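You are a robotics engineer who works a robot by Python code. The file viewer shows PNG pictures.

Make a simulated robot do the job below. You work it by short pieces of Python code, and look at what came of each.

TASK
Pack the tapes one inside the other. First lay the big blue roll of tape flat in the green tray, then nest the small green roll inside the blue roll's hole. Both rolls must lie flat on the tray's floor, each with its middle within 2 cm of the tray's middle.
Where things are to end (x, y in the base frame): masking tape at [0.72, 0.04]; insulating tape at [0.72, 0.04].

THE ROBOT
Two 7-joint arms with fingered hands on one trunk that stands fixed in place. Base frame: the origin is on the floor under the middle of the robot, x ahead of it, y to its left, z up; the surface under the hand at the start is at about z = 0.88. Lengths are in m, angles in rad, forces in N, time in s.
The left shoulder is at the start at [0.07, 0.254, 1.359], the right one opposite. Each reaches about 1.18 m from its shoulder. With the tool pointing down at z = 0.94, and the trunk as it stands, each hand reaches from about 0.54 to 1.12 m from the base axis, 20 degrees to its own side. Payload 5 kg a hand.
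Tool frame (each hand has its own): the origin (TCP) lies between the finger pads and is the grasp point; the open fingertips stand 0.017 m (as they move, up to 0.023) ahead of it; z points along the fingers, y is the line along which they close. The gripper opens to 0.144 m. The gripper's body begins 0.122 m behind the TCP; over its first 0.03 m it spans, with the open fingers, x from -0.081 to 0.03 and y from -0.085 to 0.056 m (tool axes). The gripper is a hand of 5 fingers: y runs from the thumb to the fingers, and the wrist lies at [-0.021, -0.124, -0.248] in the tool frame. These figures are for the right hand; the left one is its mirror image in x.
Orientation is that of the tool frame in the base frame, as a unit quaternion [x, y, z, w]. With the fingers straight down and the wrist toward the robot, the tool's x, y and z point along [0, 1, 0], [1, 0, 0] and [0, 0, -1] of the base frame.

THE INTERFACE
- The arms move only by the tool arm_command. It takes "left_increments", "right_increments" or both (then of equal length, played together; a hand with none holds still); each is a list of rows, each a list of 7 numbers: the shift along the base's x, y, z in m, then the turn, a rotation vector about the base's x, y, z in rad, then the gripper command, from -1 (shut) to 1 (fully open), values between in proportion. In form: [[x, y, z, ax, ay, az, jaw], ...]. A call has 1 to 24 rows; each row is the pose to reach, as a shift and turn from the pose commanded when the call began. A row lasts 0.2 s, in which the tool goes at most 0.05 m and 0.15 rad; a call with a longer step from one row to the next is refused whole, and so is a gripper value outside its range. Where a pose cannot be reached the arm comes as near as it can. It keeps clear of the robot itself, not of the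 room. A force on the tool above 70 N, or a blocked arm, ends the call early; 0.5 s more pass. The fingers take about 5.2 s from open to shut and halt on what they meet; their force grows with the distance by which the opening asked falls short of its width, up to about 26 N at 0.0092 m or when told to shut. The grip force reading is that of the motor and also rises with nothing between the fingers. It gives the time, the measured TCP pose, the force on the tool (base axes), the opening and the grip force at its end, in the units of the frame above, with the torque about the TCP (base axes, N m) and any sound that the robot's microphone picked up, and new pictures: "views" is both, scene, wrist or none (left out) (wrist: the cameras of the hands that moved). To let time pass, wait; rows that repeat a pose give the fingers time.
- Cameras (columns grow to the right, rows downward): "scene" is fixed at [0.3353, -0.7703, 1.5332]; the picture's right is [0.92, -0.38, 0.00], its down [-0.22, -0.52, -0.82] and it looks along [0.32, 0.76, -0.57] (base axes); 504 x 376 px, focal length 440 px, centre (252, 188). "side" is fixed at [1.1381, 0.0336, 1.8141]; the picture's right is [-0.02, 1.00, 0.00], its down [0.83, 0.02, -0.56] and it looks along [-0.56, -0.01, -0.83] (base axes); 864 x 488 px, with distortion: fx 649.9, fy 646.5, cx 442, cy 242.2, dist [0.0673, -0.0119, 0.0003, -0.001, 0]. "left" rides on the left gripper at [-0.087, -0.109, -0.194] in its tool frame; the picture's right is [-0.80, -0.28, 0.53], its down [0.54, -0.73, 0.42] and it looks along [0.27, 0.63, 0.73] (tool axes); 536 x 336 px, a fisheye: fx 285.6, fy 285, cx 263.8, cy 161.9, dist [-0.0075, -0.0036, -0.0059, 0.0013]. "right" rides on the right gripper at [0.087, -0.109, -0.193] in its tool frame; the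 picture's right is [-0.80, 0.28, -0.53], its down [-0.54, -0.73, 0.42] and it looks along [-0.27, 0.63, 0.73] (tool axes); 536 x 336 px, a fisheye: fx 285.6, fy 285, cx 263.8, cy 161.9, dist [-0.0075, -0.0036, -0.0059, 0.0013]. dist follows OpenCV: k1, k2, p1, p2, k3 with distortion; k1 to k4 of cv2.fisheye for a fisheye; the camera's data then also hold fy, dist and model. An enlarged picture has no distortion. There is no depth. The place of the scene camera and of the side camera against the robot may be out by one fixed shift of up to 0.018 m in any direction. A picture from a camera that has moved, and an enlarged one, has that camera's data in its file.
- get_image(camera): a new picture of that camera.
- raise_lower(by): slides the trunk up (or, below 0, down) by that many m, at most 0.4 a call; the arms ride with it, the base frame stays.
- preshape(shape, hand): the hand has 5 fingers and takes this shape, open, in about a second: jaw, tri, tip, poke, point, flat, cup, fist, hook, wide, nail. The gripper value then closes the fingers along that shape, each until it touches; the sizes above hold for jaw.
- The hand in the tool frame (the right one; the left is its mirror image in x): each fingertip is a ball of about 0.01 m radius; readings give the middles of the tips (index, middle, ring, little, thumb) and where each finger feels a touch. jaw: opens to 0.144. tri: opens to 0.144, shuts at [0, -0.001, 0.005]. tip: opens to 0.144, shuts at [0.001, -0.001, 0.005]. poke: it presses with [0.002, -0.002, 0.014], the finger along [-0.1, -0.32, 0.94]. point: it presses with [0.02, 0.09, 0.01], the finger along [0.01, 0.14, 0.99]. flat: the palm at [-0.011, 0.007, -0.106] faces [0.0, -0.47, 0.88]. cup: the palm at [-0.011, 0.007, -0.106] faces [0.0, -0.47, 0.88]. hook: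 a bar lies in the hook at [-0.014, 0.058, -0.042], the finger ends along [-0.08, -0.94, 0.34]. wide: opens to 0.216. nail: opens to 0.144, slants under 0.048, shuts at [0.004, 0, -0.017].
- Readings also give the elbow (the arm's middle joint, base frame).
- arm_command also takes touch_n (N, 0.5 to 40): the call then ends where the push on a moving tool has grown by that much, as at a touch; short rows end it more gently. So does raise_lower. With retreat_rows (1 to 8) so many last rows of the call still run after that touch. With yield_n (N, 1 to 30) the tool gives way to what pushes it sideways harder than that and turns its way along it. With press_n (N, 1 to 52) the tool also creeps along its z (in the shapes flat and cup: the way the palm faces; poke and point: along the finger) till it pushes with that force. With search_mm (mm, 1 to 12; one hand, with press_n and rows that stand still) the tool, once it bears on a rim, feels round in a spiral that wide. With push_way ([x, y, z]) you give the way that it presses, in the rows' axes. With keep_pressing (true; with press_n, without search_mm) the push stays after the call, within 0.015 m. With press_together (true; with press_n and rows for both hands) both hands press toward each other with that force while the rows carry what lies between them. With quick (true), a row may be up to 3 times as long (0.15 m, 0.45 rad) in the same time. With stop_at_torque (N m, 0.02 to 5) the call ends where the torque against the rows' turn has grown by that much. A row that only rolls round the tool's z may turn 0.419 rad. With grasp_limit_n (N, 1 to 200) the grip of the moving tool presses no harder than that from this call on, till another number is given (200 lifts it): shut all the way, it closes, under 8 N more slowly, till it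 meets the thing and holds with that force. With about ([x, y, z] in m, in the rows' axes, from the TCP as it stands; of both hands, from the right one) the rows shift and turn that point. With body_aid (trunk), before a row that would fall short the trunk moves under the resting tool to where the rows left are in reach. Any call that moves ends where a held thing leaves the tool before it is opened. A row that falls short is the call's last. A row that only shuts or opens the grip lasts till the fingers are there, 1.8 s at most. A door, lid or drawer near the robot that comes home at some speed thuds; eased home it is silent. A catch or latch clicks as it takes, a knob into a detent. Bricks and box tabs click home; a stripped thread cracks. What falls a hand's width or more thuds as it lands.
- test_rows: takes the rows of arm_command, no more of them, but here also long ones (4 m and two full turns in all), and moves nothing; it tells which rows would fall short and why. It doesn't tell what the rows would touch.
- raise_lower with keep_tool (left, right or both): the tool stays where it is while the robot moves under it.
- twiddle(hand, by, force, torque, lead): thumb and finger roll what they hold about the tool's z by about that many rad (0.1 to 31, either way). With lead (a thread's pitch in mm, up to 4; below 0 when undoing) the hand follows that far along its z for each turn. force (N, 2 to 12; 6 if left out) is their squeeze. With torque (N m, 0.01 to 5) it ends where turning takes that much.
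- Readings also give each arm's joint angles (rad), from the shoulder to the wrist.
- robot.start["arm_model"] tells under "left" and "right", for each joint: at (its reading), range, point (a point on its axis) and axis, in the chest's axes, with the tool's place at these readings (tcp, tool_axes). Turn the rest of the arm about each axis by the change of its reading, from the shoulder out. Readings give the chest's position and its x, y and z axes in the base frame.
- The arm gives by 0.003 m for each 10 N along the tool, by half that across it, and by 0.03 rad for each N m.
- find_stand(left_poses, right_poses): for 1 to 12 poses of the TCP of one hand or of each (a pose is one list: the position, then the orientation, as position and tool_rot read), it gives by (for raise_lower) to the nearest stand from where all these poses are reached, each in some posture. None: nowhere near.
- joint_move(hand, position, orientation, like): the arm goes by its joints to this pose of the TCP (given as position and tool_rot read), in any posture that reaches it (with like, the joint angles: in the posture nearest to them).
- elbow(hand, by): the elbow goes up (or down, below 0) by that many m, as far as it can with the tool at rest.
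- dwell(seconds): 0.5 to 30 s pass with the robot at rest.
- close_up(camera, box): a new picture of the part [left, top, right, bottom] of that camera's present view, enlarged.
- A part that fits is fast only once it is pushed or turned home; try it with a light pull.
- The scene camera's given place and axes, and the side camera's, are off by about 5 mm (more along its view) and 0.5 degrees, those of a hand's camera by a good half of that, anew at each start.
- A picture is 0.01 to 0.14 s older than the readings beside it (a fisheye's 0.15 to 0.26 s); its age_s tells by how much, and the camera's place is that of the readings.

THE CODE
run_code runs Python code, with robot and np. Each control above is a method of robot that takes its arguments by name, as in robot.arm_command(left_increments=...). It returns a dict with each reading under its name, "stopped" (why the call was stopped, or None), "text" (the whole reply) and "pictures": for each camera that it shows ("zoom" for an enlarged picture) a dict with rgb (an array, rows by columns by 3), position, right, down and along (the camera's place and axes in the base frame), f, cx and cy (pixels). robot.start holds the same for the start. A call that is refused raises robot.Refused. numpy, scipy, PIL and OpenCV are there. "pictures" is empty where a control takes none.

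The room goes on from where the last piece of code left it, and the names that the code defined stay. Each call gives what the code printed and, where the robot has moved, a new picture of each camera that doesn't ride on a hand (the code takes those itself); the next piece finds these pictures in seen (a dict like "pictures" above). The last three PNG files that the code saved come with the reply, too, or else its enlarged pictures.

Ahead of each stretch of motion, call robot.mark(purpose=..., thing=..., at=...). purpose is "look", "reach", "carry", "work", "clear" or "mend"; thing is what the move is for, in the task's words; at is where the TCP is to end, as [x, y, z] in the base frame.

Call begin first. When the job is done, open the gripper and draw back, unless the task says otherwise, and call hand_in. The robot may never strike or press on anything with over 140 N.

Request:
begin()

```text
The code runs in /workdir/runs/start0.
time_s: 0.0
left_position: [0.7333, 0.4125, 1.1651]
left_tool_rot: [0.707, 0.707, 0.0, -0.002]
left_contact_force: [0.9, -0.1, 0.8]
left_moment: [0.0, 0.01, 0.02]
left_grip_width: 0.1436
left_grip_force: 0.1
left_shape: jaw
left_fingertips: [[-0.0092, 0.0808, 0.0059], [0.0161, 0.0826, 0.0057], [0.0387, 0.083, 0.0004], [0.0609, 0.0791, -0.0266], [-0.0002, -0.0822, 0.0028]]
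left_joint angles: [0.717, 0.808, -0.215, 1.95, 0.819, -1.744, 0.424]
left_elbow: [0.3137, 0.5857, 1.1335]
right_position: [0.7891, -0.3366, 1.1983]
right_tool_rot: [0.707, 0.707, -0.001, -0.001]
right_contact_force: [0.7, -0.7, 0.2]
right_moment: [-0.01, 0.0, -0.02]
right_grip_width: 0.1437
right_grip_force: 0.1
right_shape: jaw
right_fingertips: [[0.0086, 0.0808, 0.0047], [-0.0163, 0.0816, 0.0067], [-0.0394, 0.083, -0.001], [-0.0611, 0.0803, -0.0259], [0.0003, -0.0832, 0.0032]]
right_joint angles: [0.965, 0.737, -0.478, 1.834, 0.803, -1.737, 0.536]
right_elbow: [0.3823, -0.5542, 1.1818]
trunk travel left (down, up): [-0.457, 0.483]
chest position: [0.0071, -0.0002, 1.3589]
chest axes: [[1.0, -0.0002, -0.0057], [0.0002, 1.0, -0.0003], [0.0057, 0.0003, 1.0]]
at 0 s; pictures: scene, side
```

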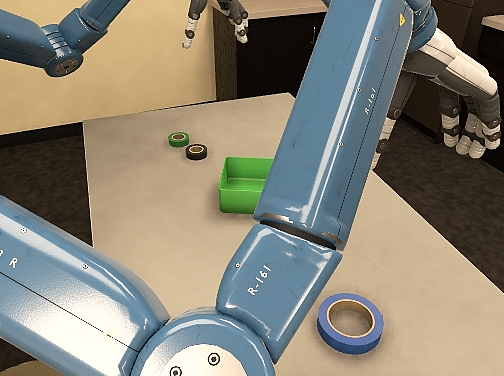

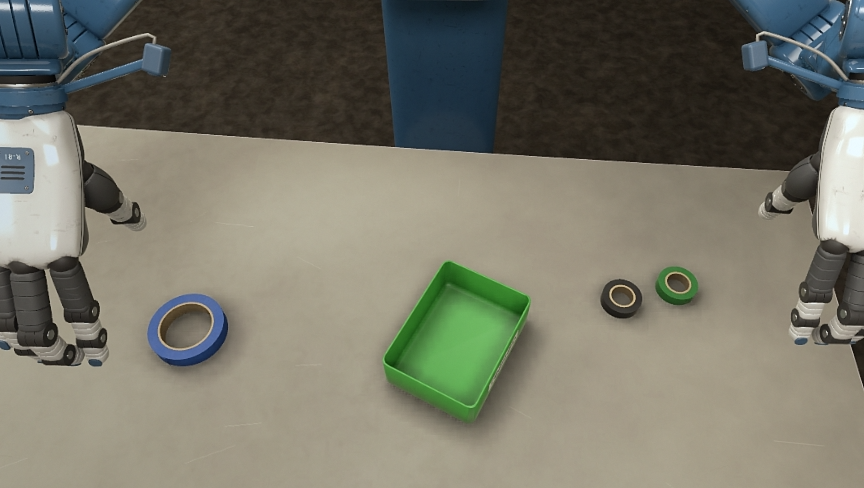

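```python
from PIL import Image
import cv2, json
print(robot.start.keys())
for k,v in robot.start['pictures'].items():
    print(k,{a:(b if a!='rgb' else b.shape) for a,b in v.items()})
print(robot.start['arm_model'])
Z={}
def zoom(name,cam,box):
    r=robot.close_up(camera=cam,box=box)
    p=r['pictures']['zoom']
    Z[name]=p
    Image.fromarray(p['rgb']).save(name+'.png')
    print(name,{a:(b if a!='rgb' else b.shape) for a,b in p.items()})
    return p
zoom('s_blue','side',[128,280,248,380])
zoom('s_tray','side',[360,245,560,435])
zoom('s_green','side',[590,245,710,335])
```

```text
dict_keys(['stopped', 'text', 'time_s', 'left_position', 'left_tool_rot', 'left_contact_force', 'left_moment', 'left_grip_width', 'left_grip_force', 'left_shape', 'left_fingertips', 'left_joint angles', 'left_elbow', 'right_position', 'right_tool_rot', 'right_contact_force', 'right_moment', 'right_grip_width', 'right_grip_force', 'right_shape', 'right_fingertips', 'right_joint angles', 'right_elbow', 'trunk travel left (down, up)', 'chest position', 'chest axes', 'pictures', 'arm_model'])
scene {'position': array([ 0.3353, -0.7703,  1.5332]), 'right': array([ 0.9237, -0.3832,  0.    ]), 'down': array([-0.217 , -0.5231, -0.8242]), 'along': array([ 0.3158,  0.7613, -0.5663]), 'f': 439.7, 'cx': 252.0, 'cy': 188.0, 'age_s': 0.028, 'rgb': (376, 504, 3)}
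right {'position': array([ 0.6814, -0.25  ,  1.393 ]), 'right': array([ 0.2835, -0.7956,  0.5354]), 'down': array([-0.7264, -0.5427, -0.4218]), 'along': array([ 0.6262, -0.2693, -0.7318]), 'f': 285.6, 'cx': 263.8, 'cy': 161.9, 'fy': 285.0, 'dist': array([-0.0075, -0.0036, -0.0059,  0.0013]), 'model': 'fisheye', 'age_s': 0.237, 'rgb': (336, 536, 3)}
left {'position': array([0.6235, 0.3257, 1.3598]), 'right': array([-0.286 , -0.7967, -0.5324]), 'down': array([-0.7266,  0.5426, -0.4215]), 'along': array([ 0.6247,  0.2662, -0.7341]), 'f': 285.6, 'cx': 263.8, 'cy': 161.9, 'fy': 285.0, 'dist': array([-0.0075, -0.0036, -0.0059,  0.0013]), 'model': 'fisheye', 'age_s': 0.173, 'rgb': (336, 536, 3)}
side {'position': array([1.1381, 0.0336, 1.8141]), 'right': array([-0.0219,  0.9998,  0.    ]), 'down': array([ 0.8288,  0.0181, -0.5592]), 'along': array([-0.5591, -0.0122, -0.829 ]), 'f': 649.9, 'cx': 442.0, 'cy': 242.2, 'fy': 646.5, 'dist': array([ 0.0673, -0.0119,  0.0003, -0.001 ,  0.    ]), 'model': 'radial', 'age_s': 0.018, 'rgb': (488, 864, 3)}
{'left': {'at': [0.71663, 0.80826, -0.2152, 1.95023, 0.81821, -1.74428, 0.42342], 'range': [[-1.15192, 2.96706], [-0.40143, 2.56563], [-2.56563, 2.56563], [0.03491, 2.51327], [-2.86234, 2.86234], [-2.00713, 2.00713], [-3.00197, 3.00197]], 'point': [[0.0622, 0.1713, 0.0009], [0.0622, 0.2533, 0.0009], [0.1264, 0.3549, -0.0719], [0.3054, 0.5866, -0.2229], [0.415, 0.5523, -0.1384], [0.5931, 0.4333, 0.0626], [0.6267, 0.4333, 0.019]], 'axis': [[0.0, -1.0, -0.0003], [0.7502, -0.0002, 0.6612], [-0.4567, -0.7232, 0.5181], [0.3068, -0.6747, -0.6713], [-0.6065, 0.405, -0.6842], [-0.3258, -0.9116, -0.2509], [-0.6097, -0.0003, 0.7926]], 'slides': [False, False, False, False, False, False, False], 'tcp': [0.7199, 0.4121, -0.1844], 'tool_axes': [[0.0001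, 1.0, 0.0004], [1.0, -0.0002, 0.0099], [0.0099, 0.0004, -1.0]]}, 'right': {'at': [0.96552, 0.73688, -0.47805, 1.83399, 0.8032, -1.73678, 0.53564], 'range': [[-1.15192, 2.96706], [-0.40143, 2.56563], [-2.56563, 2.56563], [0.03491, 2.51327], [-2.86234, 2.86234], [-2.00713, 2.00713], [-3.00197, 3.00197]], 'point': [[0.0622, -0.1721, 0.0008], [0.0622, -0.2541, 0.0007], [0.1481, -0.3485, -0.058], [0.3749, -0.5566, -0.1753], [0.4816, -0.5067, -0.0948], [0.6494, -0.3588, 0.0956], [0.6829, -0.3588, 0.052]], 'axis': [[0.0, -1.0, -0.0003], [-0.5643, 0.0002, -0.8255], [0.6113, -0.6719, -0.4181], [-0.233, -0.6577, 0.7163], [0.5713, 0.5035, 0.6482], [0.4045, -0.8599, 0.3114], [0.6099, -0.0001, -0.7925]], 'slides': [False, False, False, False, False, False, False], 'tcp': [0.7762, -0.3375, -0.1513], 'tool_axes': [[0.0, 1.0, -0.0001], [0.9999, 0.0, 0.0102], [0.0102, -0.0001, -0.9999]]}}
s_blue {'position': array([1.1381, 0.0336, 1.8141]), 'right': array([-0.0219,  0.9998,  0.    ]), 'down': array([ 0.8288,  0.0181, -0.5592]), 'along': array([-0.5591, -0.0122, -0.829 ]), 'f': 3165.6, 'cx': 1652.2, 'cy': -182.2, 'age_s': 0.018, 'rgb': (486, 864, 3)}
s_tray {'position': array([1.1381, 0.0336, 1.8141]), 'right': array([-0.0219,  0.9998,  0.    ]), 'down': array([ 0.8288,  0.0181, -0.5592]), 'along': array([-0.5591, -0.0122, -0.829 ]), 'f': 1665.1, 'cx': 385.9, 'cy': -7.4, 'age_s': 0.018, 'rgb': (486, 864, 3)}
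s_green {'position': array([1.1381, 0.0336, 1.8141]), 'right': array([-0.0219,  0.9998,  0.    ]), 'down': array([ 0.8288,  0.0181, -0.5592]), 'along': array([-0.5591, -0.0122, -0.829 ]), 'f': 3506.6, 'cx': -681.7, 'cy': -15.0, 'age_s': 0.018, 'rgb': (486, 864, 3)}
at 0 s; pictures: s_blue.png, s_tray.png, s_green.png
```

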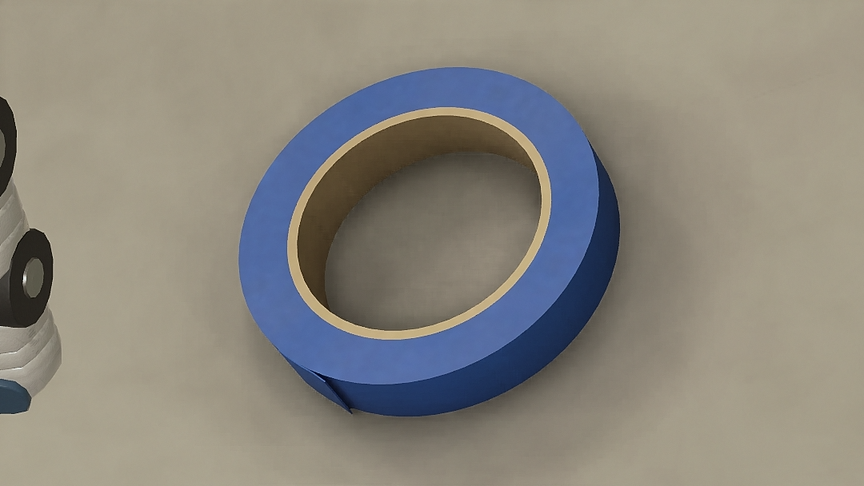

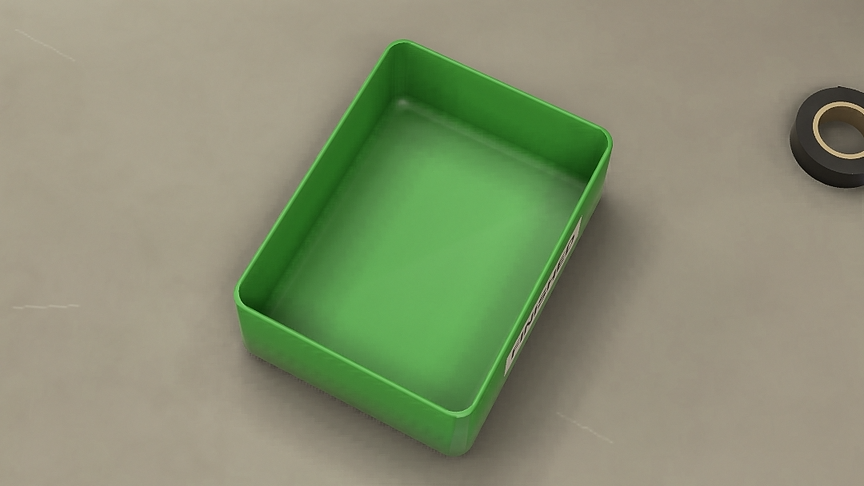

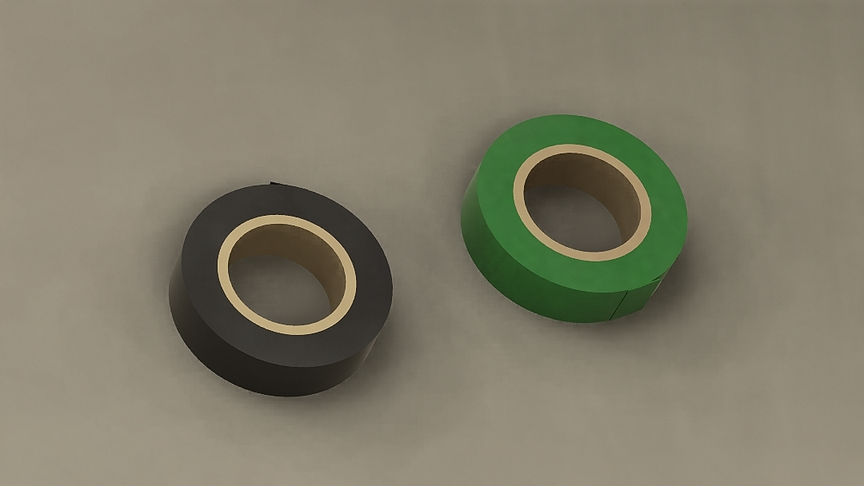

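```python
zoom('c_blue','scene',[305,280,395,365])
zoom('c_tray','scene',[200,140,300,225])
zoom('c_green','scene',[155,118,225,173])
```

```text
c_blue {'position': array([ 0.3353, -0.7703,  1.5332]), 'right': array([ 0.9237, -0.3832,  0.    ]), 'down': array([-0.217 , -0.5231, -0.8242]), 'along': array([ 0.3158,  0.7613, -0.5663]), 'f': 1944.9, 'cx': -181.5, 'cy': -407.0, 'age_s': 0.028, 'rgb': (376, 504, 3)}
c_tray {'position': array([ 0.3353, -0.7703,  1.5332]), 'right': array([ 0.9237, -0.3832,  0.    ]), 'down': array([-0.217 , -0.5231, -0.8242]), 'along': array([ 0.3158,  0.7613, -0.5663]), 'f': 1944.9, 'cx': 260.8, 'cy': 212.3, 'age_s': 0.028, 'rgb': (376, 504, 3)}
c_green {'position': array([ 0.3353, -0.7703,  1.5332]), 'right': array([ 0.9237, -0.3832,  0.    ]), 'down': array([-0.217 , -0.5231, -0.8242]), 'along': array([ 0.3158,  0.7613, -0.5663]), 'f': 3005.8, 'cx': 675.9, 'cy': 478.5, 'age_s': 0.028, 'rgb': (376, 504, 3)}
at 0 s; pictures: c_blue.png, c_tray.png, c_green.png
```

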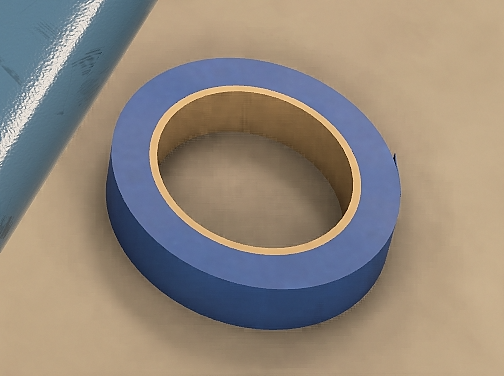

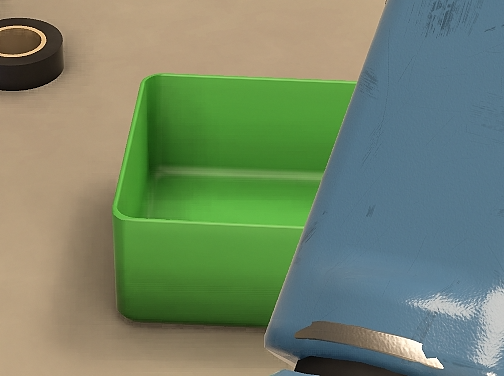

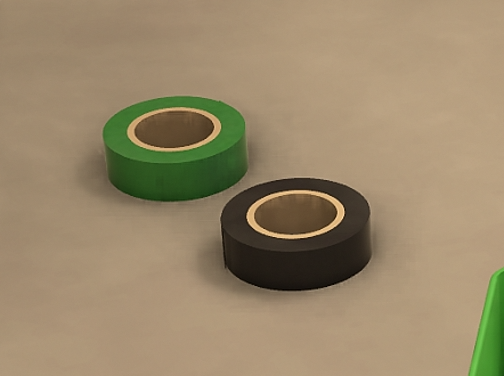

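```python
for c in ['left','right']:
    p=robot.get_image(camera=c)['pictures'][c]
    Z[c+'0']=p
    Image.fromarray(p['rgb']).resize((1072,672),Image.LANCZOS).save(c+'0.png')
```

```text
at 0 s; pictures: left0.png, right0.png
```

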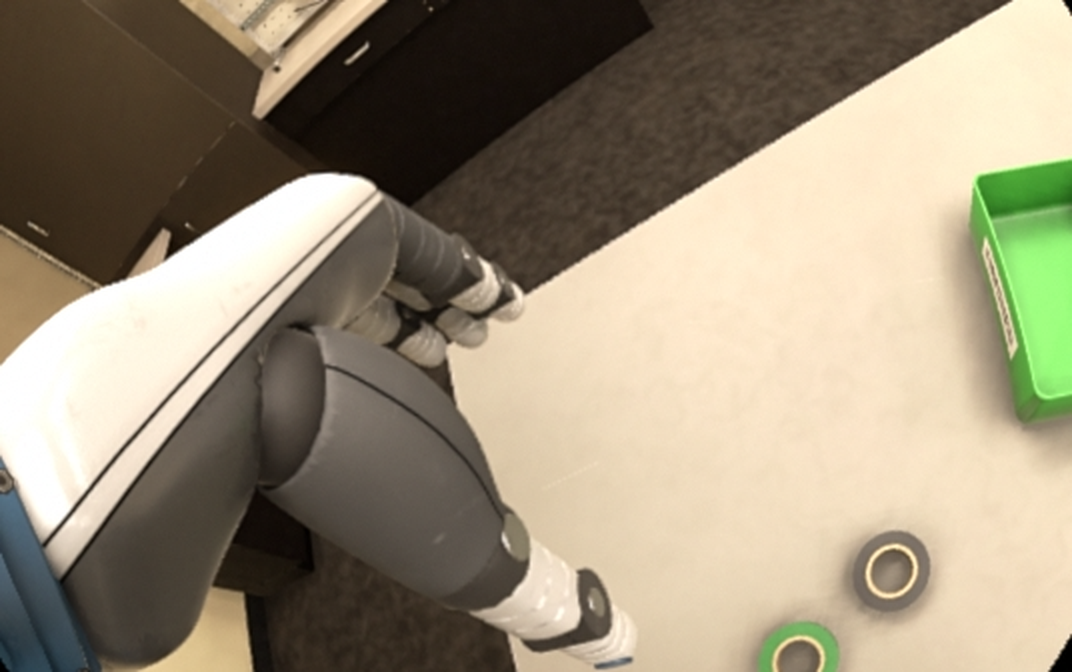

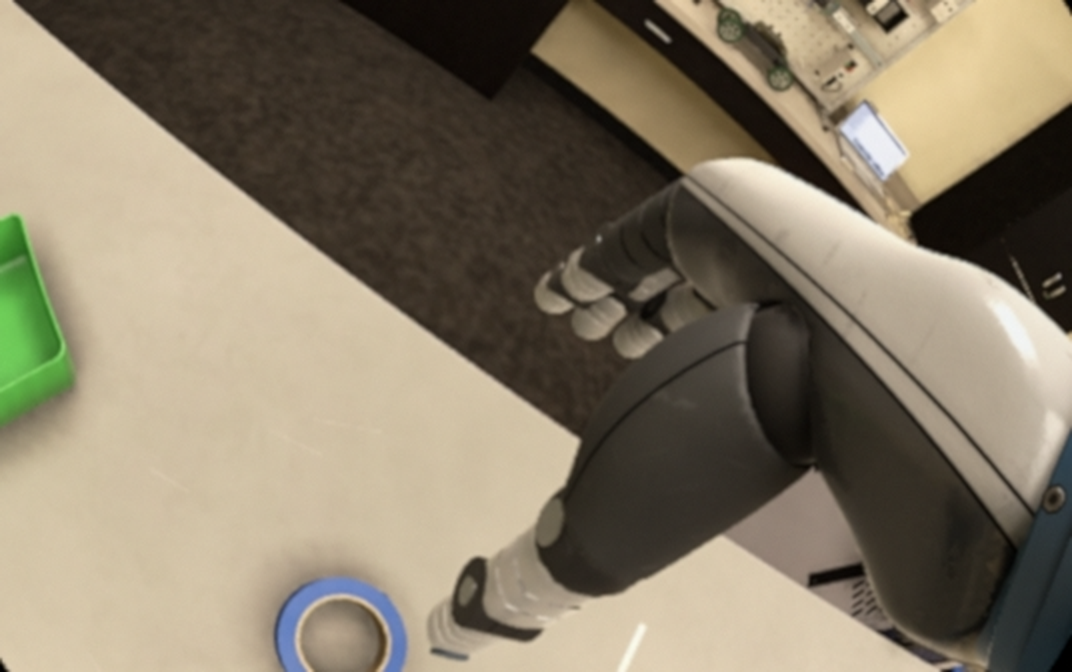

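```python
zoom('r_blue','right',[125,270,215,336])
zoom('l_green','left',[370,255,480,336])
zoom('l_tray','left',[450,65,536,225])
```

```text
r_blue {'position': array([ 0.6814, -0.25  ,  1.393 ]), 'right': array([ 0.2835, -0.7956,  0.5354]), 'down': array([-0.7264, -0.5427, -0.4218]), 'along': array([ 0.6262, -0.2693, -0.7318]), 'f': 1211.8, 'cx': 755.9, 'cy': -451.7, 'age_s': 0.237, 'rgb': (536, 536, 3)}
l_green {'position': array([0.6235, 0.3257, 1.3598]), 'right': array([-0.286 , -0.7967, -0.5324]), 'down': array([-0.7266,  0.5426, -0.4215]), 'along': array([ 0.6247,  0.2662, -0.7341]), 'f': 693.2, 'cx': -282.1, 'cy': -186.0, 'age_s': 0.173, 'rgb': (536, 536, 3)}
l_tray {'position': array([0.6235, 0.3257, 1.3598]), 'right': array([-0.286 , -0.7967, -0.5324]), 'down': array([-0.7266,  0.5426, -0.4215]), 'along': array([ 0.6247,  0.2662, -0.7341]), 'f': 591.1, 'cx': -422.9, 'cy': 330.3, 'age_s': 0.173, 'rgb': (536, 536, 3)}
at 0 s; pictures: r_blue.png, l_green.png, l_tray.png
```

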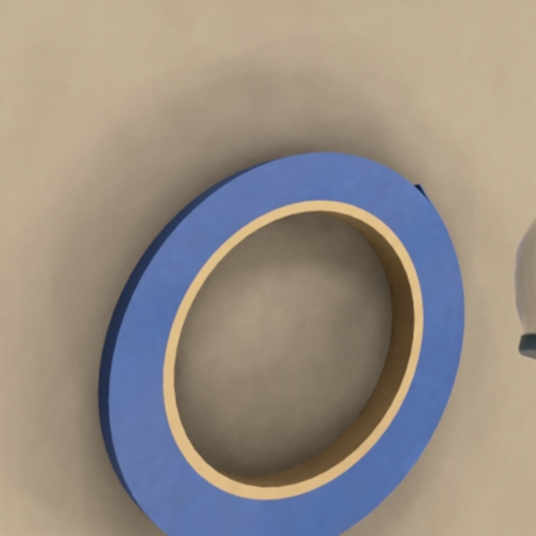

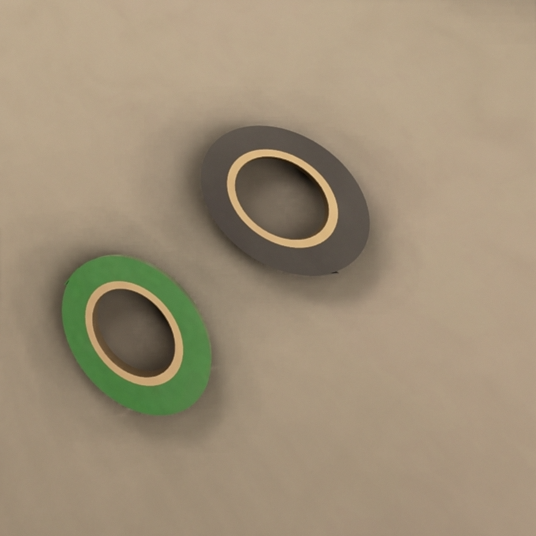

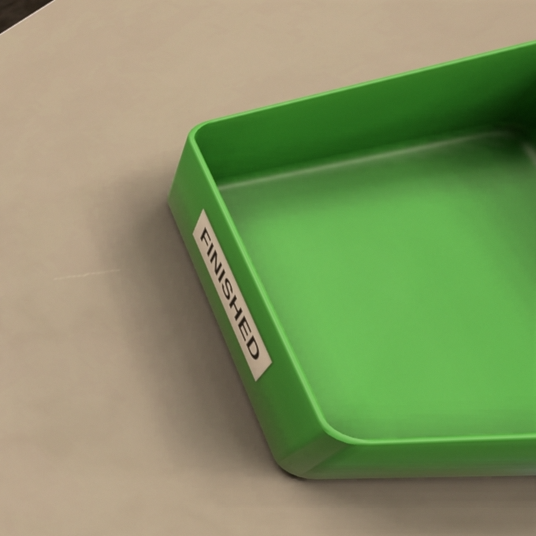

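```python
from scipy.optimize import least_squares
from scipy.spatial.transform import Rotation as Rot
from scipy import ndimage as ndi
def ray(p,u,v):
    u=np.atleast_1d(np.asarray(u,float));v=np.atleast_1d(np.asarray(v,float))
    d=np.outer((u-p['cx'])/p['f'],p['right'])+np.outer((v-p['cy'])/p.get('fy',p['f']),p['down'])+p['along']
    return d/np.linalg.norm(d,axis=1,keepdims=True)
def onz(p,u,v,z):
    d=ray(p,u,v); t=(z-p['position'][2])/d[:,2]
    return p['position']+d*t[:,None]
def proj(p,X):
    X=np.atleast_2d(X)-p['position']
    zz=X@p['along']
    return np.c_[p['cx']+p['f']*(X@p['right'])/zz, p['cy']+p.get('fy',p['f'])*(X@p['down'])/zz]
def circ(P):
    A=np.c_[2*P[:,:2],np.ones(len(P))]; b=(P[:,:2]**2).sum(1)
    s=np.linalg.lstsq(A,b,rcond=None)[0]; r=np.sqrt(s[2]+s[0]**2+s[1]**2)
    return s[:2],r,np.std(np.linalg.norm(P[:,:2]-s[:2],axis=1))
def colmask(p,col):
    a=p['rgb'].astype(int); R,G,B=a[...,0],a[...,1],a[...,2]
    if col=='blue': return (B>R+8)
    if col=='green': return (G>R+15)&(G>B+15)
def hole(p,col,seed):
    m=colmask(p,col)
    m=ndi.binary_opening(m,iterations=1)
    lab,n=ndi.label(~m)
    h=(lab==lab[seed[1],seed[0]]).astype(np.uint8)
    c=max(cv2.findContours(h,cv2.RETR_EXTERNAL,cv2.CHAIN_APPROX_NONE)[0],key=len)[:,0,:].astype(float)
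    return c+0.5
C={}
for n,col,seed in [('s_blue','blue',(420,230)),('c_blue','blue',(255,170)),('r_blue','blue',(290,350)),('s_green','green',(582,203)),('c_green','green',(174,129)),('l_green','green',(134,333))]:
    C[n]=hole(Z[n],col,seed)
    for z in [0.88,0.89,0.90,0.91,0.92]:
        c,r,s=circ(onz(Z[n],C[n][:,0],C[n][:,1],z))
        print(n,z,np.round(c,4),round(2*r,4),round(s,5))
```

```text
s_blue 0.88 [ 0.6763 -0.3805] 0.0843 0.0001
s_blue 0.89 [ 0.6812 -0.3761] 0.0834 0.0001
s_blue 0.9 [ 0.6862 -0.3717] 0.0825 9e-05
s_blue 0.91 [ 0.6911 -0.3672] 0.0816 9e-05
s_blue 0.92 [ 0.6961 -0.3628] 0.0807 9e-05
c_blue 0.88 [ 0.7056 -0.3497] 0.0864 0.00016
c_blue 0.89 [ 0.6999 -0.3561] 0.0851 0.00016
c_blue 0.9 [ 0.6943 -0.3625] 0.0838 0.00016
c_blue 0.91 [ 0.6886 -0.369 ] 0.0825 0.00016
c_blue 0.92 [ 0.6829 -0.3754] 0.0812 0.00015
r_blue 0.88 [ 0.7    -0.3882] 0.0874 9e-05
r_blue 0.89 [ 0.6996 -0.3855] 0.0857 9e-05
r_blue 0.9 [ 0.6992 -0.3828] 0.084 8e-05
r_blue 0.91 [ 0.6989 -0.3801] 0.0823 8e-05
r_blue 0.92 [ 0.6985 -0.3774] 0.0806 8e-05
s_green 0.88 [0.5803 0.4114] 0.0416 9e-05
s_green 0.89 [0.5863 0.4074] 0.0411 9e-05
s_green 0.9 [0.5923 0.4033] 0.0407 9e-05
s_green 0.91 [0.5982 0.3993] 0.0402 9e-05
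s_green 0.92 [0.6042 0.3952] 0.0398 9e-05
c_green 0.88 [0.5947 0.4598] 0.043 0.00025
c_green 0.89 [0.5907 0.441 ] 0.0424 0.00025
c_green 0.9 [0.5867 0.4222] 0.0417 0.00024
c_green 0.91 [0.5828 0.4034] 0.0411 0.00024
c_green 0.92 [0.5788 0.3845] 0.0404 0.00023
l_green 0.88 [0.5922 0.3941] 0.0427 0.00012
l_green 0.89 [0.5929 0.3927] 0.0418 0.00012
l_green 0.9 [0.5935 0.3913] 0.0409 0.00012
l_green 0.91 [0.5942 0.3899] 0.04 0.00011
l_green 0.92 [0.5948 0.3884] 0.0391 0.00011
at 0 s; pictures: none, as the robot has not moved
```

```python
def outer(p,col,seed=None):
    m=ndi.binary_fill_holes(ndi.binary_opening(colmask(p,col),iterations=1))
    lab,n=ndi.label(m)
    k=lab[seed[1],seed[0]]
    c=max(cv2.findContours((lab==k).astype(np.uint8),cv2.RETR_EXTERNAL,cv2.CHAIN_APPROX_NONE)[0],key=len)[:,0,:].astype(float)
    H,W=m.shape
    c=c[(c[:,0]>2)&(c[:,1]>2)&(c[:,0]<W-3)&(c[:,1]<H-3)]
    return c+0.5
th=np.linspace(0,2*np.pi,240,endpoint=False)
def cyl_res(p,pts,c,r,z0,z1):
    X=np.r_[np.c_[c[0]+r*np.cos(th),c[1]+r*np.sin(th),z0+0*th],np.c_[c[0]+r*np.cos(th),c[1]+r*np.sin(th),z1+0*th]]
    return hull_res(proj(p,X),pts)
from scipy.spatial import ConvexHull
def hull_res(uv,pts):
    e=ConvexHull(uv).equations
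    return (pts@e[:,:2].T+e[:,2]).max(1)
O={}
for n,col,seed,zt in [('s_blue','blue',(420,230),0.905),('c_blue','blue',(255,170),0.905),('s_green','green',(582,203),0.9),('c_green','green',(174,129),0.9)]:
    O[n]=outer(Z[n],col,seed)
    c,r,s=circ(onz(Z[n],C[n][:,0],C[n][:,1],zt))
    f=least_squares(lambda x:cyl_res(Z[n],O[n],c,x[0],zt-x[1],zt),[r*1.4,0.02],loss='soft_l1',x_scale=0.001)
    print(n,'OD',2*f.x[0],'H',f.x[1],'coreOD',2*r,np.std(f.fun))
# inner diam
for n,pts,zt in [('s_blue',[(298,245),(541,200),(445,115),(392,330)],0.905),('s_green',[(524,193),(641,212),(572,153),(593,253)],0.9)]:
    pts=np.array(pts,float); print(n,circ(onz(Z[n],pts[:,0],pts[:,1],zt)))
def rrect(cx,cy,yaw,a,b,r,z):
    t=np.linspace(0,np.pi/2,12); P=[]
    for k,(sx,sy) in enumerate([(1,1),(-1,1),(-1,-1),(1,-1)]):
        P.append(np.c_[sx*(a-r)+r*np.cos(t+k*np.pi/2),sy*(b-r)+r*np.sin(t+k*np.pi/2)])
    P=np.vstack(P); R=np.array([[np.cos(yaw),-np.sin(yaw)],[np.sin(yaw),np.cos(yaw)]])
    return np.c_[P@R.T+[cx,cy],np.full(len(P),z)]
O['s_tray']=outer(Z['s_tray'],'green',(430,250))
def tray_res(p,pts,x,z0):
    return hull_res(proj(p,np.r_[rrect(*x[:6],z0),rrect(*x[:6],z0+x[6])]),pts)
f=least_squares(lambda x:tray_res(Z['s_tray'],O['s_tray'],x,0.88),[0.72,0.05,-0.5,0.1,0.075,0.012,0.06],loss='soft_l1',x_scale=[.001,.001,.01,.001,.001,.001,.001])
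print(f.x,np.std(f.fun))
zoom('s_rh','side',[0,180,170,380])
zoom('s_lh','side',[730,170,864,360])
zoom('r_tray','right',[0,95,60,220])
```

```text
s_blue OD 0.11225811208538002 H 0.02485762355114156 coreOD 0.08205657978419588 0.535606880599638
c_blue OD 0.11286820907419229 H 0.025187757192080253 coreOD 0.08314109774418639 0.43004579861069847
s_green OD 0.06185245184220429 H 0.018889487530923142 coreOD 0.04066384826487344 0.665250712657316
c_green OD 0.06173226853200011 H 0.01937763143263753 coreOD 0.04173027131865821 1.1887300970080055
s_blue (array([ 0.68842892, -0.36945142]), np.float64(0.03798076455234571), np.float64(0.0001085744255834717))
s_green (array([0.59242991, 0.40333096]), np.float64(0.017391871340768864), np.float64(8.24953432027308e-05))
[ 0.70503465  0.0481399  -0.4715702   0.10057127  0.0747994   0.01057741
  0.06386741] 2.325424559492136
s_rh {'position': array([1.1381, 0.0336, 1.8141]), 'right': array([-0.0219,  0.9998,  0.    ]), 'down': array([ 0.8288,  0.0181, -0.5592]), 'along': array([-0.5591, -0.0122, -0.829 ]), 'f': 1594.4, 'cx': 1072.0, 'cy': 151.6, 'age_s': 0.018, 'rgb': (486, 864, 3)}
s_lh {'position': array([1.1381, 0.0336, 1.8141]), 'right': array([-0.0219,  0.9998,  0.    ]), 'down': array([ 0.8288,  0.0181, -0.5592]), 'along': array([-0.5591, -0.0122, -0.829 ]), 'f': 1677.3, 'cx': -263.9, 'cy': 184.9, 'age_s': 0.018, 'rgb': (486, 864, 3)}
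r_tray {'position': array([ 0.6814, -0.25  ,  1.393 ]), 'right': array([ 0.2835, -0.7956,  0.5354]), 'down': array([-0.7264, -0.5427, -0.4218]), 'along': array([ 0.6262, -0.2693, -0.7318]), 'f': 807.1, 'cx': 1186.7, 'cy': 287.7, 'age_s': 0.237, 'rgb': (536, 536, 3)}
at 0 s; pictures: s_rh.png, s_lh.png, r_tray.png
```

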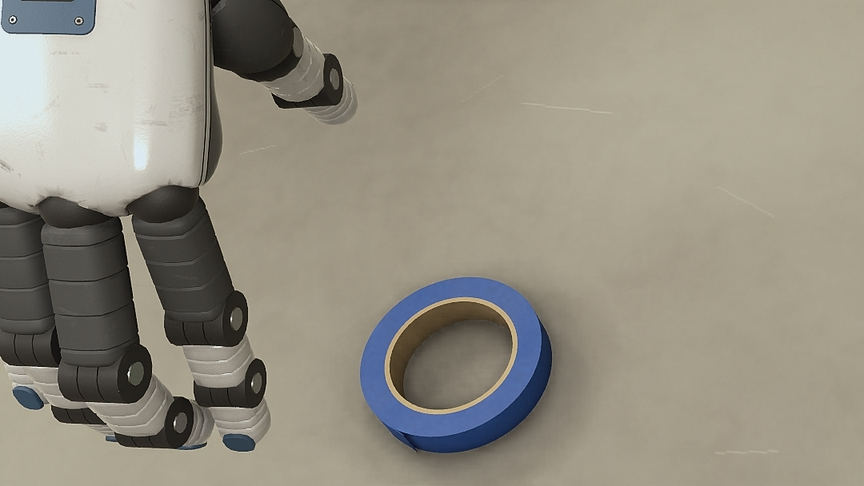

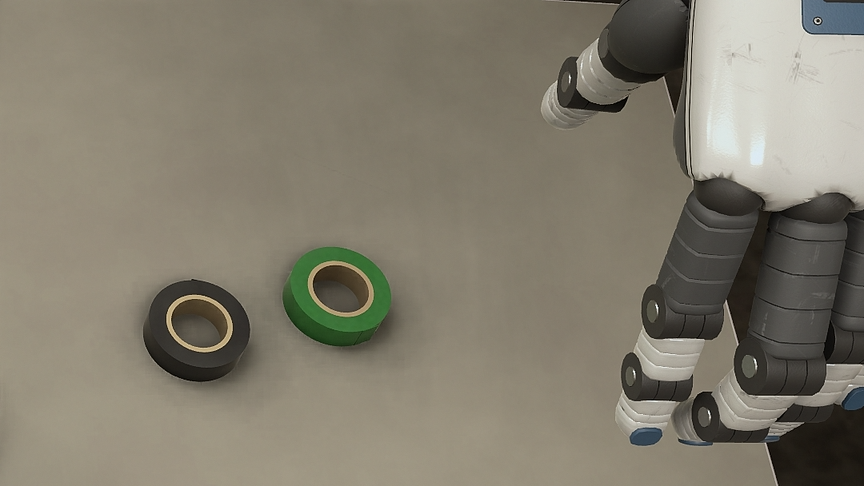

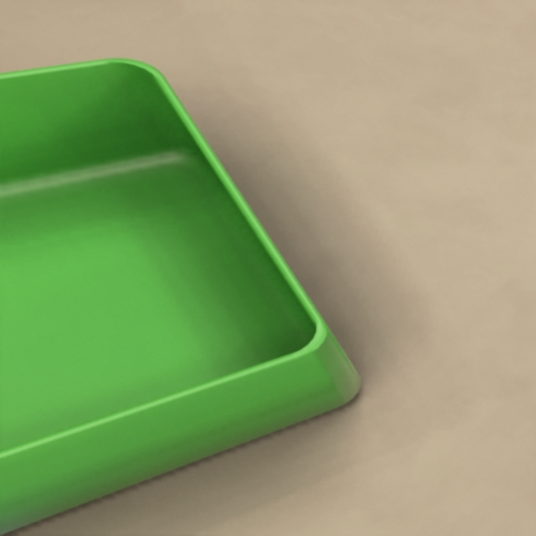

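```python
S=robot.start
def tips(r,h):
    return np.array(r[h+'_position'])+Rot.from_quat(r[h+'_tool_rot']).apply(np.array(r[h+'_fingertips']))
print(proj(Z['s_rh'],tips(S,'right')));print(proj(Z['s_lh'],tips(S,'left')))
O['l_tray']=outer(Z['l_tray'],'green',(400,300)); O['r_tray']=outer(Z['r_tray'],'green',(100,300))
O['c_tray']=outer(Z['c_tray'],'green',(200,200)); O['c_tray']=O['c_tray'][O['c_tray'][:,0]<255]
def keep_hull(pts,tol=2.5):
    e=ConvexHull(pts).equations
    return pts[(pts@e[:,:2].T+e[:,2]).max(1)>-tol]
for n in ['l_tray','r_tray','c_tray','s_tray']: O[n]=keep_hull(O[n])
def adj(p,d):
    q=dict(p); R=Rot.from_rotvec(d[3:6]); q['position']=p['position']+d[:3]
    for k in ['right','down','along']: q[k]=R.apply(p[k])
    return q
def sub(a,n=40): return a[np.linspace(0,len(a)-1,n).astype(int)]
def ring_res(p,pts,c,r,z):
    P=onz(p,pts[:,0],pts[:,1],z); return np.linalg.norm(P[:,:2]-c,axis=1)-r
def unpack(x):
    sh=np.r_[x[24:27],0,0,0]
    return {'s':x[0:6]+sh,'c':x[6:12]+sh,'r':x[12:18],'l':x[18:24]}
def res(x):
    D=unpack(x); zt=x[27]; b=x[28:31]; g=x[31:34]; T=x[34:41]
    R=[x[0:3]/.004,x[3:6]/.006,x[6:9]/.004,x[9:12]/.006,x[12:15]/.002,x[15:18]/.0035,x[18:21]/.002,x[21:24]/.0035,x[24:27]/.009,[(zt-.88)/.005]]
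    for n in C:
        p=adj(Z[n],D[n[0]])
        o,h=(b,.025) if 'blue' in n else (g,.019)
        R.append(ring_res(p,sub(C[n]),o[:2],o[2],zt+h)/.001)
    for n in ['l_tray','r_tray','c_tray','s_tray']:
        p=adj(Z[n],D[n[0]]); R.append(tray_res(p,sub(O[n],60),T,zt)/5)
    for n,h,uv in [('s_rh','right',[(246,425),(338,104)]),('s_lh','left',[(638,420),(562,108)])]:
        R.append((proj(adj(Z[n],D['s']),tips(S,h)[[0,4]])-uv).ravel()/5)
    return np.concatenate(R)
x0=np.r_[np.zeros(27),.88,.695,-.378,.041,.595,.395,.02,.712,.04,-.47,.1,.075,.011,.064]
f=least_squares(res,x0,x_scale=.001); xb=f.x; D=unpack(xb)
np.set_printoptions(precision=4,suppress=True,linewidth=150)
sd=np.sqrt(np.diag(np.linalg.inv(f.jac.T@f.jac)))
print(D,xb[24:27]);print('table',xb[27],'blue',xb[28:31],'green',xb[31:34],'tray',xb[34:41]);print(sd[27:]);print(f.cost,f.fun[:28],f.fun[-8:])
im=Z['s_tray']['rgb'].copy(); p=adj(Z['s_tray'],D['s'])
for z in [xb[27],xb[27]+xb[40]]: cv2.polylines(im,[proj(p,rrect(*xb[34:40],z)).round().astype(np.int32)],True,(255,0,0),1)
Image.fromarray(im).save('o.png')
```

```text
[[224.32638506 433.48987382]
 [167.00525204 436.00740374]
 [102.03778088 430.44805746]
 [ 20.0651125  397.81984343]
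 [315.1214703  111.91079205]]
[[614.02491411 428.43998336]
 [674.88071538 433.16749272]
 [734.47709203 429.60992703]
 [817.89448383 393.51663766]
 [544.41367301 117.58411029]]
{'s': array([ 0.0066, -0.0048, -0.0014, -0.0045,  0.0034,  0.0033]), 'c': array([ 0.0051, -0.0004, -0.0061, -0.0044, -0.0021, -0.0081]), 'r': array([-0.0026,  0.0004, -0.0011,  0.0013,  0.0051,  0.0063]), 'l': array([ 0.0017,  0.0004, -0.0007, -0.0003, -0.0034, -0.0011])} [ 0.0053 -0.0024 -0.0034]
table 0.8841430150426394 blue [ 0.6946 -0.3789  0.041 ] green [0.5971 0.391  0.0203] tray [ 0.7137  0.0382 -0.4732  0.0977  0.0728  0.0074  0.0702]
[0.0022 0.0015 0.0015 0.0002 0.0017 0.0016 0.0001 0.0013 0.0011 0.0043 0.0005 0.0005 0.002  0.0009]
30.43735846691121 [ 0.3236 -0.6032  0.4998 -0.7478  0.5657  0.5458 -0.06    0.4869 -0.6692 -0.7341 -0.3501 -1.3542 -1.3083  0.2204 -0.5683  0.3661  1.4575  1.8044
  0.8301  0.2235 -0.3287 -0.0979 -0.9644 -0.307   0.593  -0.2617 -0.3812  0.8286] [ 0.7314 -0.5073  0.1153  0.1108 -0.6752  0.0106  0.2855  0.5597]
at 0 s; pictures: o.png
```

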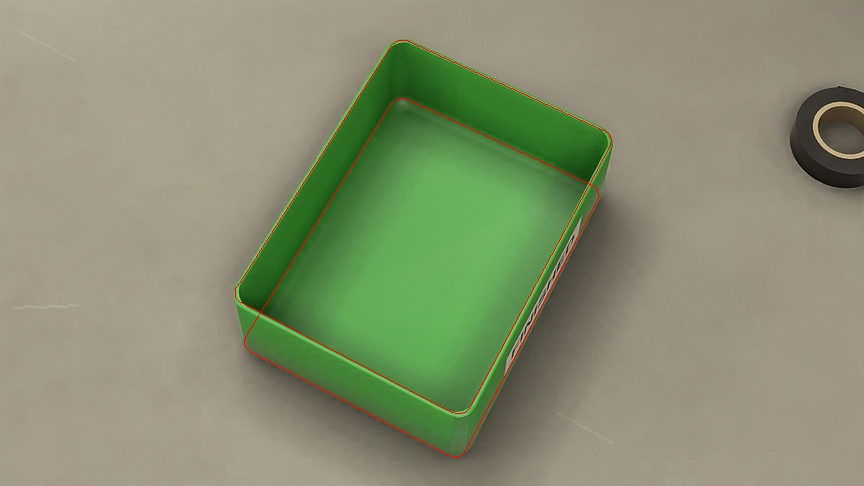

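```python
R0=Rot.from_matrix(np.array([[0,1,0],[1,0,0],[0,0,-1]]).T)
def yawR(deg): return Rot.from_euler('z',deg,degrees=True)*R0
last=S
def pose(h,r=None):
    r=r or last
    return np.array(r[h+'_position']),Rot.from_quat(r[h+'_tool_rot'])
def gv(w): return float(np.clip(w/0.072-1,-1,1))
def rows_to(h,wps):
    p0,r0=pose(h)
    return [list(map(float,np.r_[np.array(p)-p0,(R*r0.inv()).as_rotvec(),g])) for p,R,g in wps]
print(robot.test_rows(right_increments=rows_to('right',[([.695,-.377,.96],yawR(0),.9),([.695,-.377,.903],yawR(0),.9),([.695,-.377,1.0],yawR(0),.5),([.712,.038,1.0],yawR(10),.5),([.712,.038,.905],yawR(10),.5)]))['text'])
for y1,y2 in [(0,-30),(-20,-45)]:
    print(robot.test_rows(left_increments=rows_to('left',[([.597,.391,.96],yawR(y1),.2),([.597,.391,.903],yawR(y1),.2),([.597,.391,1.0],yawR(y1),0),([.712,.038,1.0],yawR(y2),0),([.712,.038,.92],yawR(y2),0)]))['text'])
```

```text
every row is in reach
right fingertips at the last pose, as now bent (base frame): [[0.79, 0.06, 0.901], [0.795, 0.036, 0.9], [0.8, 0.013, 0.906], [0.801, -0.009, 0.932], [0.63, 0.023, 0.903]]
every row is in reach
left fingertips at the last pose, as now bent (base frame): [[0.776, -0.01, 0.917], [0.79, 0.011, 0.916], [0.802, 0.03, 0.922], [0.81, 0.051, 0.948], [0.639, 0.079, 0.918]]
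every row is in reach
left fingertips at the last pose, as now bent (base frame): [[0.761, -0.026, 0.917], [0.78, -0.009, 0.916], [0.797, 0.007, 0.922], [0.81, 0.025, 0.948], [0.652, 0.097, 0.918]]
at 0 s; pictures: scene, side
```

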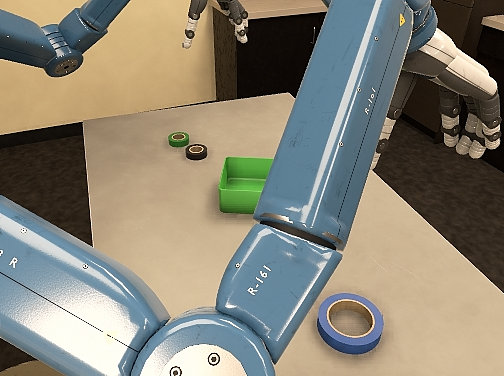

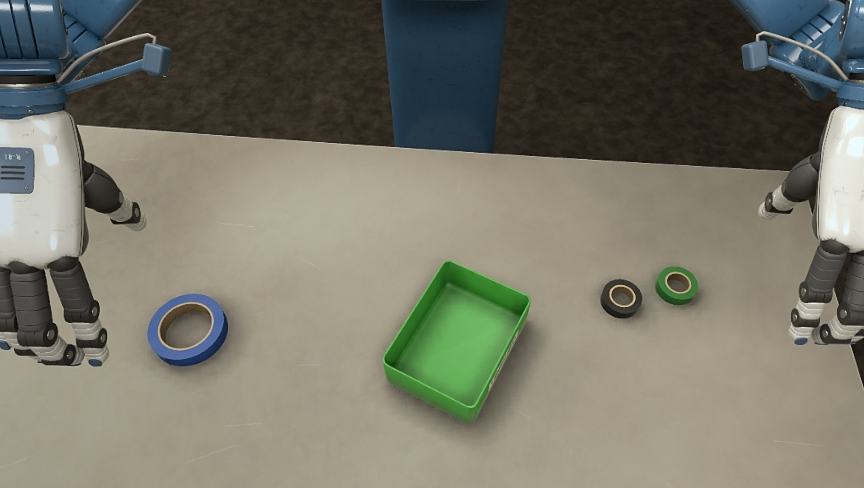

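```python
from scipy.spatial.transform import Slerp
def path(h,ctrl,R1,g0,g1,step=0.042,gspan=(0,0.8),rspan=(0,0.9),nmin=3):
    """Bezier from the present pose through control points, eased in and out."""
    p0,r0=pose(h); P=np.array([p0]+[np.array(c,float) for c in ctrl])
    from scipy.special import comb
    t=np.linspace(0,1,400); k=len(P)-1
    B=sum(comb(k,i)*((1-t)**(k-i)*t**i)[:,None]*P[i] for i in range(k+1))
    s=np.r_[0,np.cumsum(np.linalg.norm(np.diff(B,axis=0),axis=1))]
    sl=Slerp([0,1],Rot.concatenate([r0,R1])); ang=(R1*r0.inv()).magnitude()
    for n in range(nmin,25):
        w=np.minimum(1,np.minimum(np.arange(n)+0.8,n-np.arange(n)-0.4)/2.5); w/=w.sum()
        if w.max()*s[-1]<=step and w.max()*ang/(rspan[1]-rspan[0])<0.13: break
    out=[]
    for u in np.cumsum(w):
        p=[np.interp(u*s[-1],s,B[:,j]) for j in range(3)]
        ur=np.clip((u-rspan[0])/(rspan[1]-rspan[0]),0,1); ug=np.clip((u-gspan[0])/(gspan[1]-gspan[0]),0,1)
        out.append((p,sl(ur),g0+(g1-g0)*ug))
    return rows_to(h,out)
def go(h,rows,**kw):
    global last
    last=robot.arm_command(**{h+'_increments':rows},**kw)
    print('stopped:',last['stopped'],'t',last['time_s'])
    for k in ['position','tool_rot','contact_force','moment','grip_width','grip_force','fingertips']: print(' ',k,last[h+'_'+k])
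    for k in last:
        if 'touch' in k or 'sound' in k: print(' ',k,last[k])
    return last
robot.mark(purpose='reach',thing='big blue roll of masking tape',at=[0.695,-0.377,0.903])
last=robot.preshape(shape='tri',hand='right'); print(last['text'])
go('right',path('right',[[.70,-.375,1.08],[.695,-.377,.955]],yawR(0),1,1),views='wrist')
Image.fromarray(last['pictures']['right']['rgb']).resize((1072,672),Image.LANCZOS).save('w.png')
```

```text
time_s: 0.9
left_position: [0.7332, 0.4124, 1.1649]
left_tool_rot: [0.707, 0.707, 0.0, -0.002]
left_contact_force: [-0.1, -0.1, -0.1]
left_moment: [0.0, 0.01, 0.03]
left_grip_width: 0.1436
left_grip_force: 0.2
left_shape: jaw
left_fingertips: [[-0.0092, 0.0808, 0.0059], [0.0161, 0.0826, 0.0057], [0.0387, 0.083, 0.0004], [0.0609, 0.0791, -0.0266], [-0.0002, -0.0822, 0.0028]]
left_joint angles: [0.717, 0.808, -0.216, 1.95, 0.819, -1.745, 0.424]
left_elbow: [0.3137, 0.5857, 1.1335]
right_position: [0.789, -0.3365, 1.1984]
right_tool_rot: [0.707, 0.707, -0.001, 0.0]
right_contact_force: [-0.6, 0.1, 1.2]
right_moment: [-0.01, 0.02, -0.03]
right_grip_width: 0.1421
right_grip_force: 0.1
right_shape: tri
right_fingertips: [[0.0117, 0.0809, 0.0047], [-0.0127, 0.0825, 0.0063], [-0.0366, -0.01, -0.0744], [-0.052, -0.013, -0.0788], [0.0003, -0.0832, 0.0032]]
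right_joint angles: [0.967, 0.737, -0.478, 1.833, 0.803, -1.738, 0.536]
right_elbow: [0.3823, -0.5562, 1.1838]
trunk travel left (down, up): [-0.457, 0.483]
chest position: [0.0069, -0.0002, 1.3589]
chest axes: [[1.0, 0.0, -0.0056], [0.0, 1.0, -0.0003], [0.0056, 0.0003, 1.0]]
stopped: None t 3.9
  position [0.6923, -0.3789, 0.9573]
  tool_rot [0.707, 0.707, -0.001, -0.001]
  contact_force [0.3, 0.3, -0.3]
  moment [-0.01, -0.01, -0.01]
  grip_width 0.1421
  grip_force 0.1
  fingertips [[0.0135, 0.0812, 0.0048], [-0.0127, 0.0825, 0.0063], [-0.0358, -0.0099, -0.0782], [-0.051, -0.012, -0.0876], [0.0003, -0.0832, 0.0032]]
at 4 s; pictures: scene, side, w.png
```

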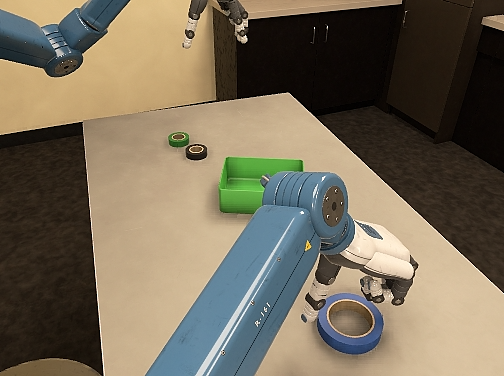

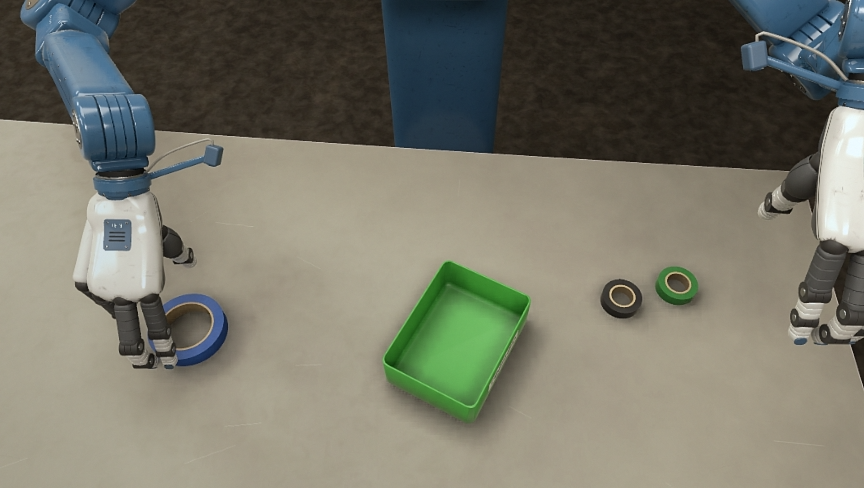

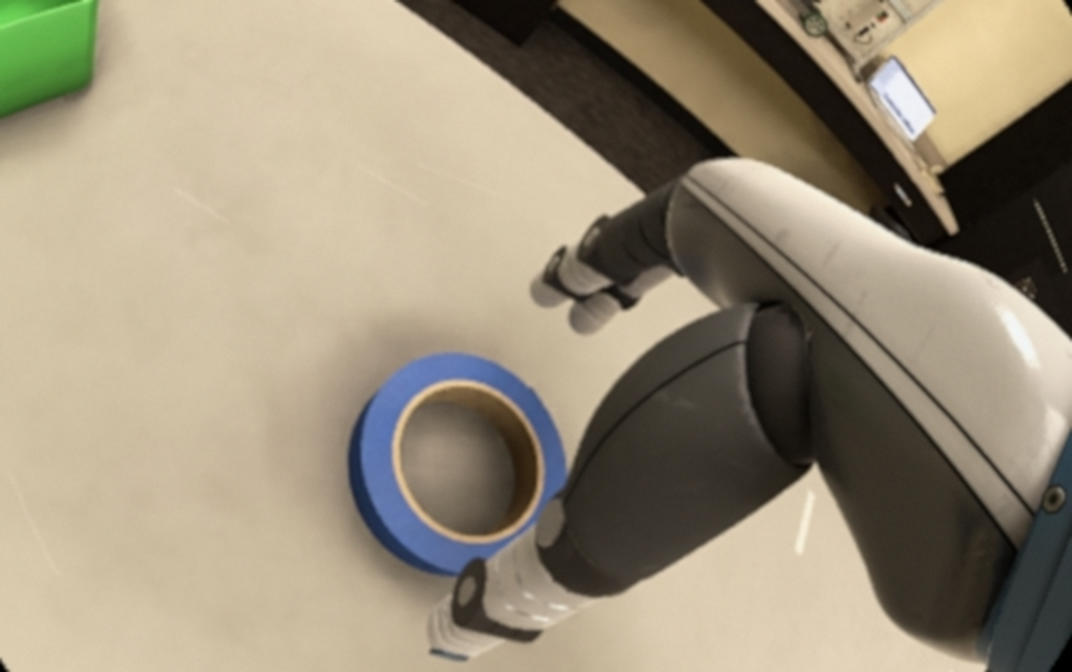

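```python
print(last['text'])
p=zoom('r_blue1','right',[165,165,295,295])
uv=proj(p,[.695,-.379,.908])[0].astype(int)
C['r_blue1']=keep_hull(hole(p,'blue',uv))
for z in [.9,.905,.91]: print(z,circ(onz(p,*C['r_blue1'].T,z)),circ(onz(adj(p,D['r']),*C['r_blue1'].T,z)))
zoom('c_tray2','scene',[205,140,320,225])
zoom('c_hand','scene',[290,240,430,365])
f=least_squares(res,xb,x_scale=.001); xb=f.x; D=unpack(xb)
print(D,xb[24:27]);print('table',xb[27],'blue',xb[28:31],'green',xb[31:34],'tray',xb[34:41],f.cost)
```

```text
time_s: 3.9
left_position: [0.7333, 0.412, 1.165]
left_tool_rot: [0.707, 0.707, 0.0, -0.002]
left_contact_force: [-1.4, 0.7, -0.3]
left_moment: [0.01, 0.03, 0.0]
left_grip_width: 0.1436
left_grip_force: 0.1
left_shape: jaw
left_fingertips: [[-0.0092, 0.0808, 0.0059], [0.0161, 0.0826, 0.0057], [0.0387, 0.083, 0.0004], [0.0609, 0.0791, -0.0266], [-0.0002, -0.0822, 0.0028]]
left_joint angles: [0.719, 0.806, -0.218, 1.946, 0.817, -1.744, 0.422]
left_elbow: [0.3123, 0.589, 1.1292]
right_position: [0.6923, -0.3789, 0.9573]
right_tool_rot: [0.707, 0.707, -0.001, -0.001]
right_contact_force: [0.3, 0.3, -0.3]
right_moment: [-0.01, -0.01, -0.01]
right_grip_width: 0.1421
right_grip_force: 0.1
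right_shape: tri
right_fingertips: [[0.0135, 0.0812, 0.0048], [-0.0127, 0.0825, 0.0063], [-0.0358, -0.0099, -0.0782], [-0.051, -0.012, -0.0876], [0.0003, -0.0832, 0.0032]]
right_joint angles: [0.367, 0.925, -0.389, 2.03, 0.67, -1.333, 0.613]
right_elbow: [0.2078, -0.6178, 1.0979]
right joints allow a turn about the tool's z of: [1.047, -3.665]
trunk travel left (down, up): [-0.457, 0.483]
chest position: [0.0064, 0.0006, 1.3583]
chest axes: [[1.0, 0.0, -0.0049], [0.0, 1.0, 0.0], [0.0049, 0.0, 1.0]]
r_blue1 {'position': array([ 0.5838, -0.2916,  1.1504]), 'right': array([ 0.2864, -0.7955,  0.5341]), 'down': array([-0.7255, -0.5442, -0.4214]), 'along': array([ 0.6258, -0.2669, -0.7329]), 'f': 1032.7, 'cx': 409.3, 'cy': -11.6, 'age_s': 0.237, 'rgb': (536, 536, 3)}
0.9 (array([ 0.7026, -0.3826]), np.float64(0.04302067702378003), np.float64(9.469529226581843e-05)) (array([ 0.6983, -0.3804]), np.float64(0.042639721101362056), np.float64(8.403192382139268e-05))
0.905 (array([ 0.7002, -0.3808]), np.float64(0.042161637945835106), np.float64(9.280441182919964e-05)) (array([ 0.696 , -0.3786]), np.float64(0.04178440648458972), np.float64(8.23463186893323e-05))
0.91 (array([ 0.6978, -0.379 ]), np.float64(0.04130259886787693), np.float64(9.091353139258087e-05)) (array([ 0.6936, -0.3768]), np.float64(0.04092909186784911), np.float64(8.06607135572717e-05))
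c_tray2 {'position': array([ 0.3353, -0.7703,  1.5332]), 'right': array([ 0.9237, -0.3832,  0.    ]), 'down': array([-0.217 , -0.5231, -0.8242]), 'along': array([ 0.3158,  0.7613, -0.5663]), 'f': 1926.9, 'cx': 206.0, 'cy': 212.1, 'age_s': 0.029, 'rgb': (376, 504, 3)}
c_hand {'position': array([ 0.3353, -0.7703,  1.5332]), 'right': array([ 0.9237, -0.3832,  0.    ]), 'down': array([-0.217 , -0.5231, -0.8242]), 'along': array([ 0.3158,  0.7613, -0.5663]), 'f': 1322.5, 'cx': -72.9, 'cy': -156.4, 'age_s': 0.029, 'rgb': (376, 504, 3)}
{'s': array([ 0.0066, -0.0052, -0.0011, -0.0041,  0.0032,  0.0018]), 'c': array([ 0.0038, -0.0002, -0.0062, -0.0043, -0.0016, -0.0093]), 'r': array([-0.0026, -0.0019, -0.0013,  0.0062,  0.0066,  0.0049]), 'l': array([ 0.0017,  0.0011, -0.0007,  0.0004, -0.0034, -0.0015])} [ 0.0047 -0.0025 -0.0034]
table 0.8833233319897227 blue [ 0.6937 -0.3787  0.041 ] green [0.5971 0.3921 0.0203] tray [ 0.7135  0.0389 -0.4735  0.0977  0.0729  0.0068  0.0705] 34.02957046205874
at 4 s; pictures: r_blue1.png, c_tray2.png, c_hand.png
```

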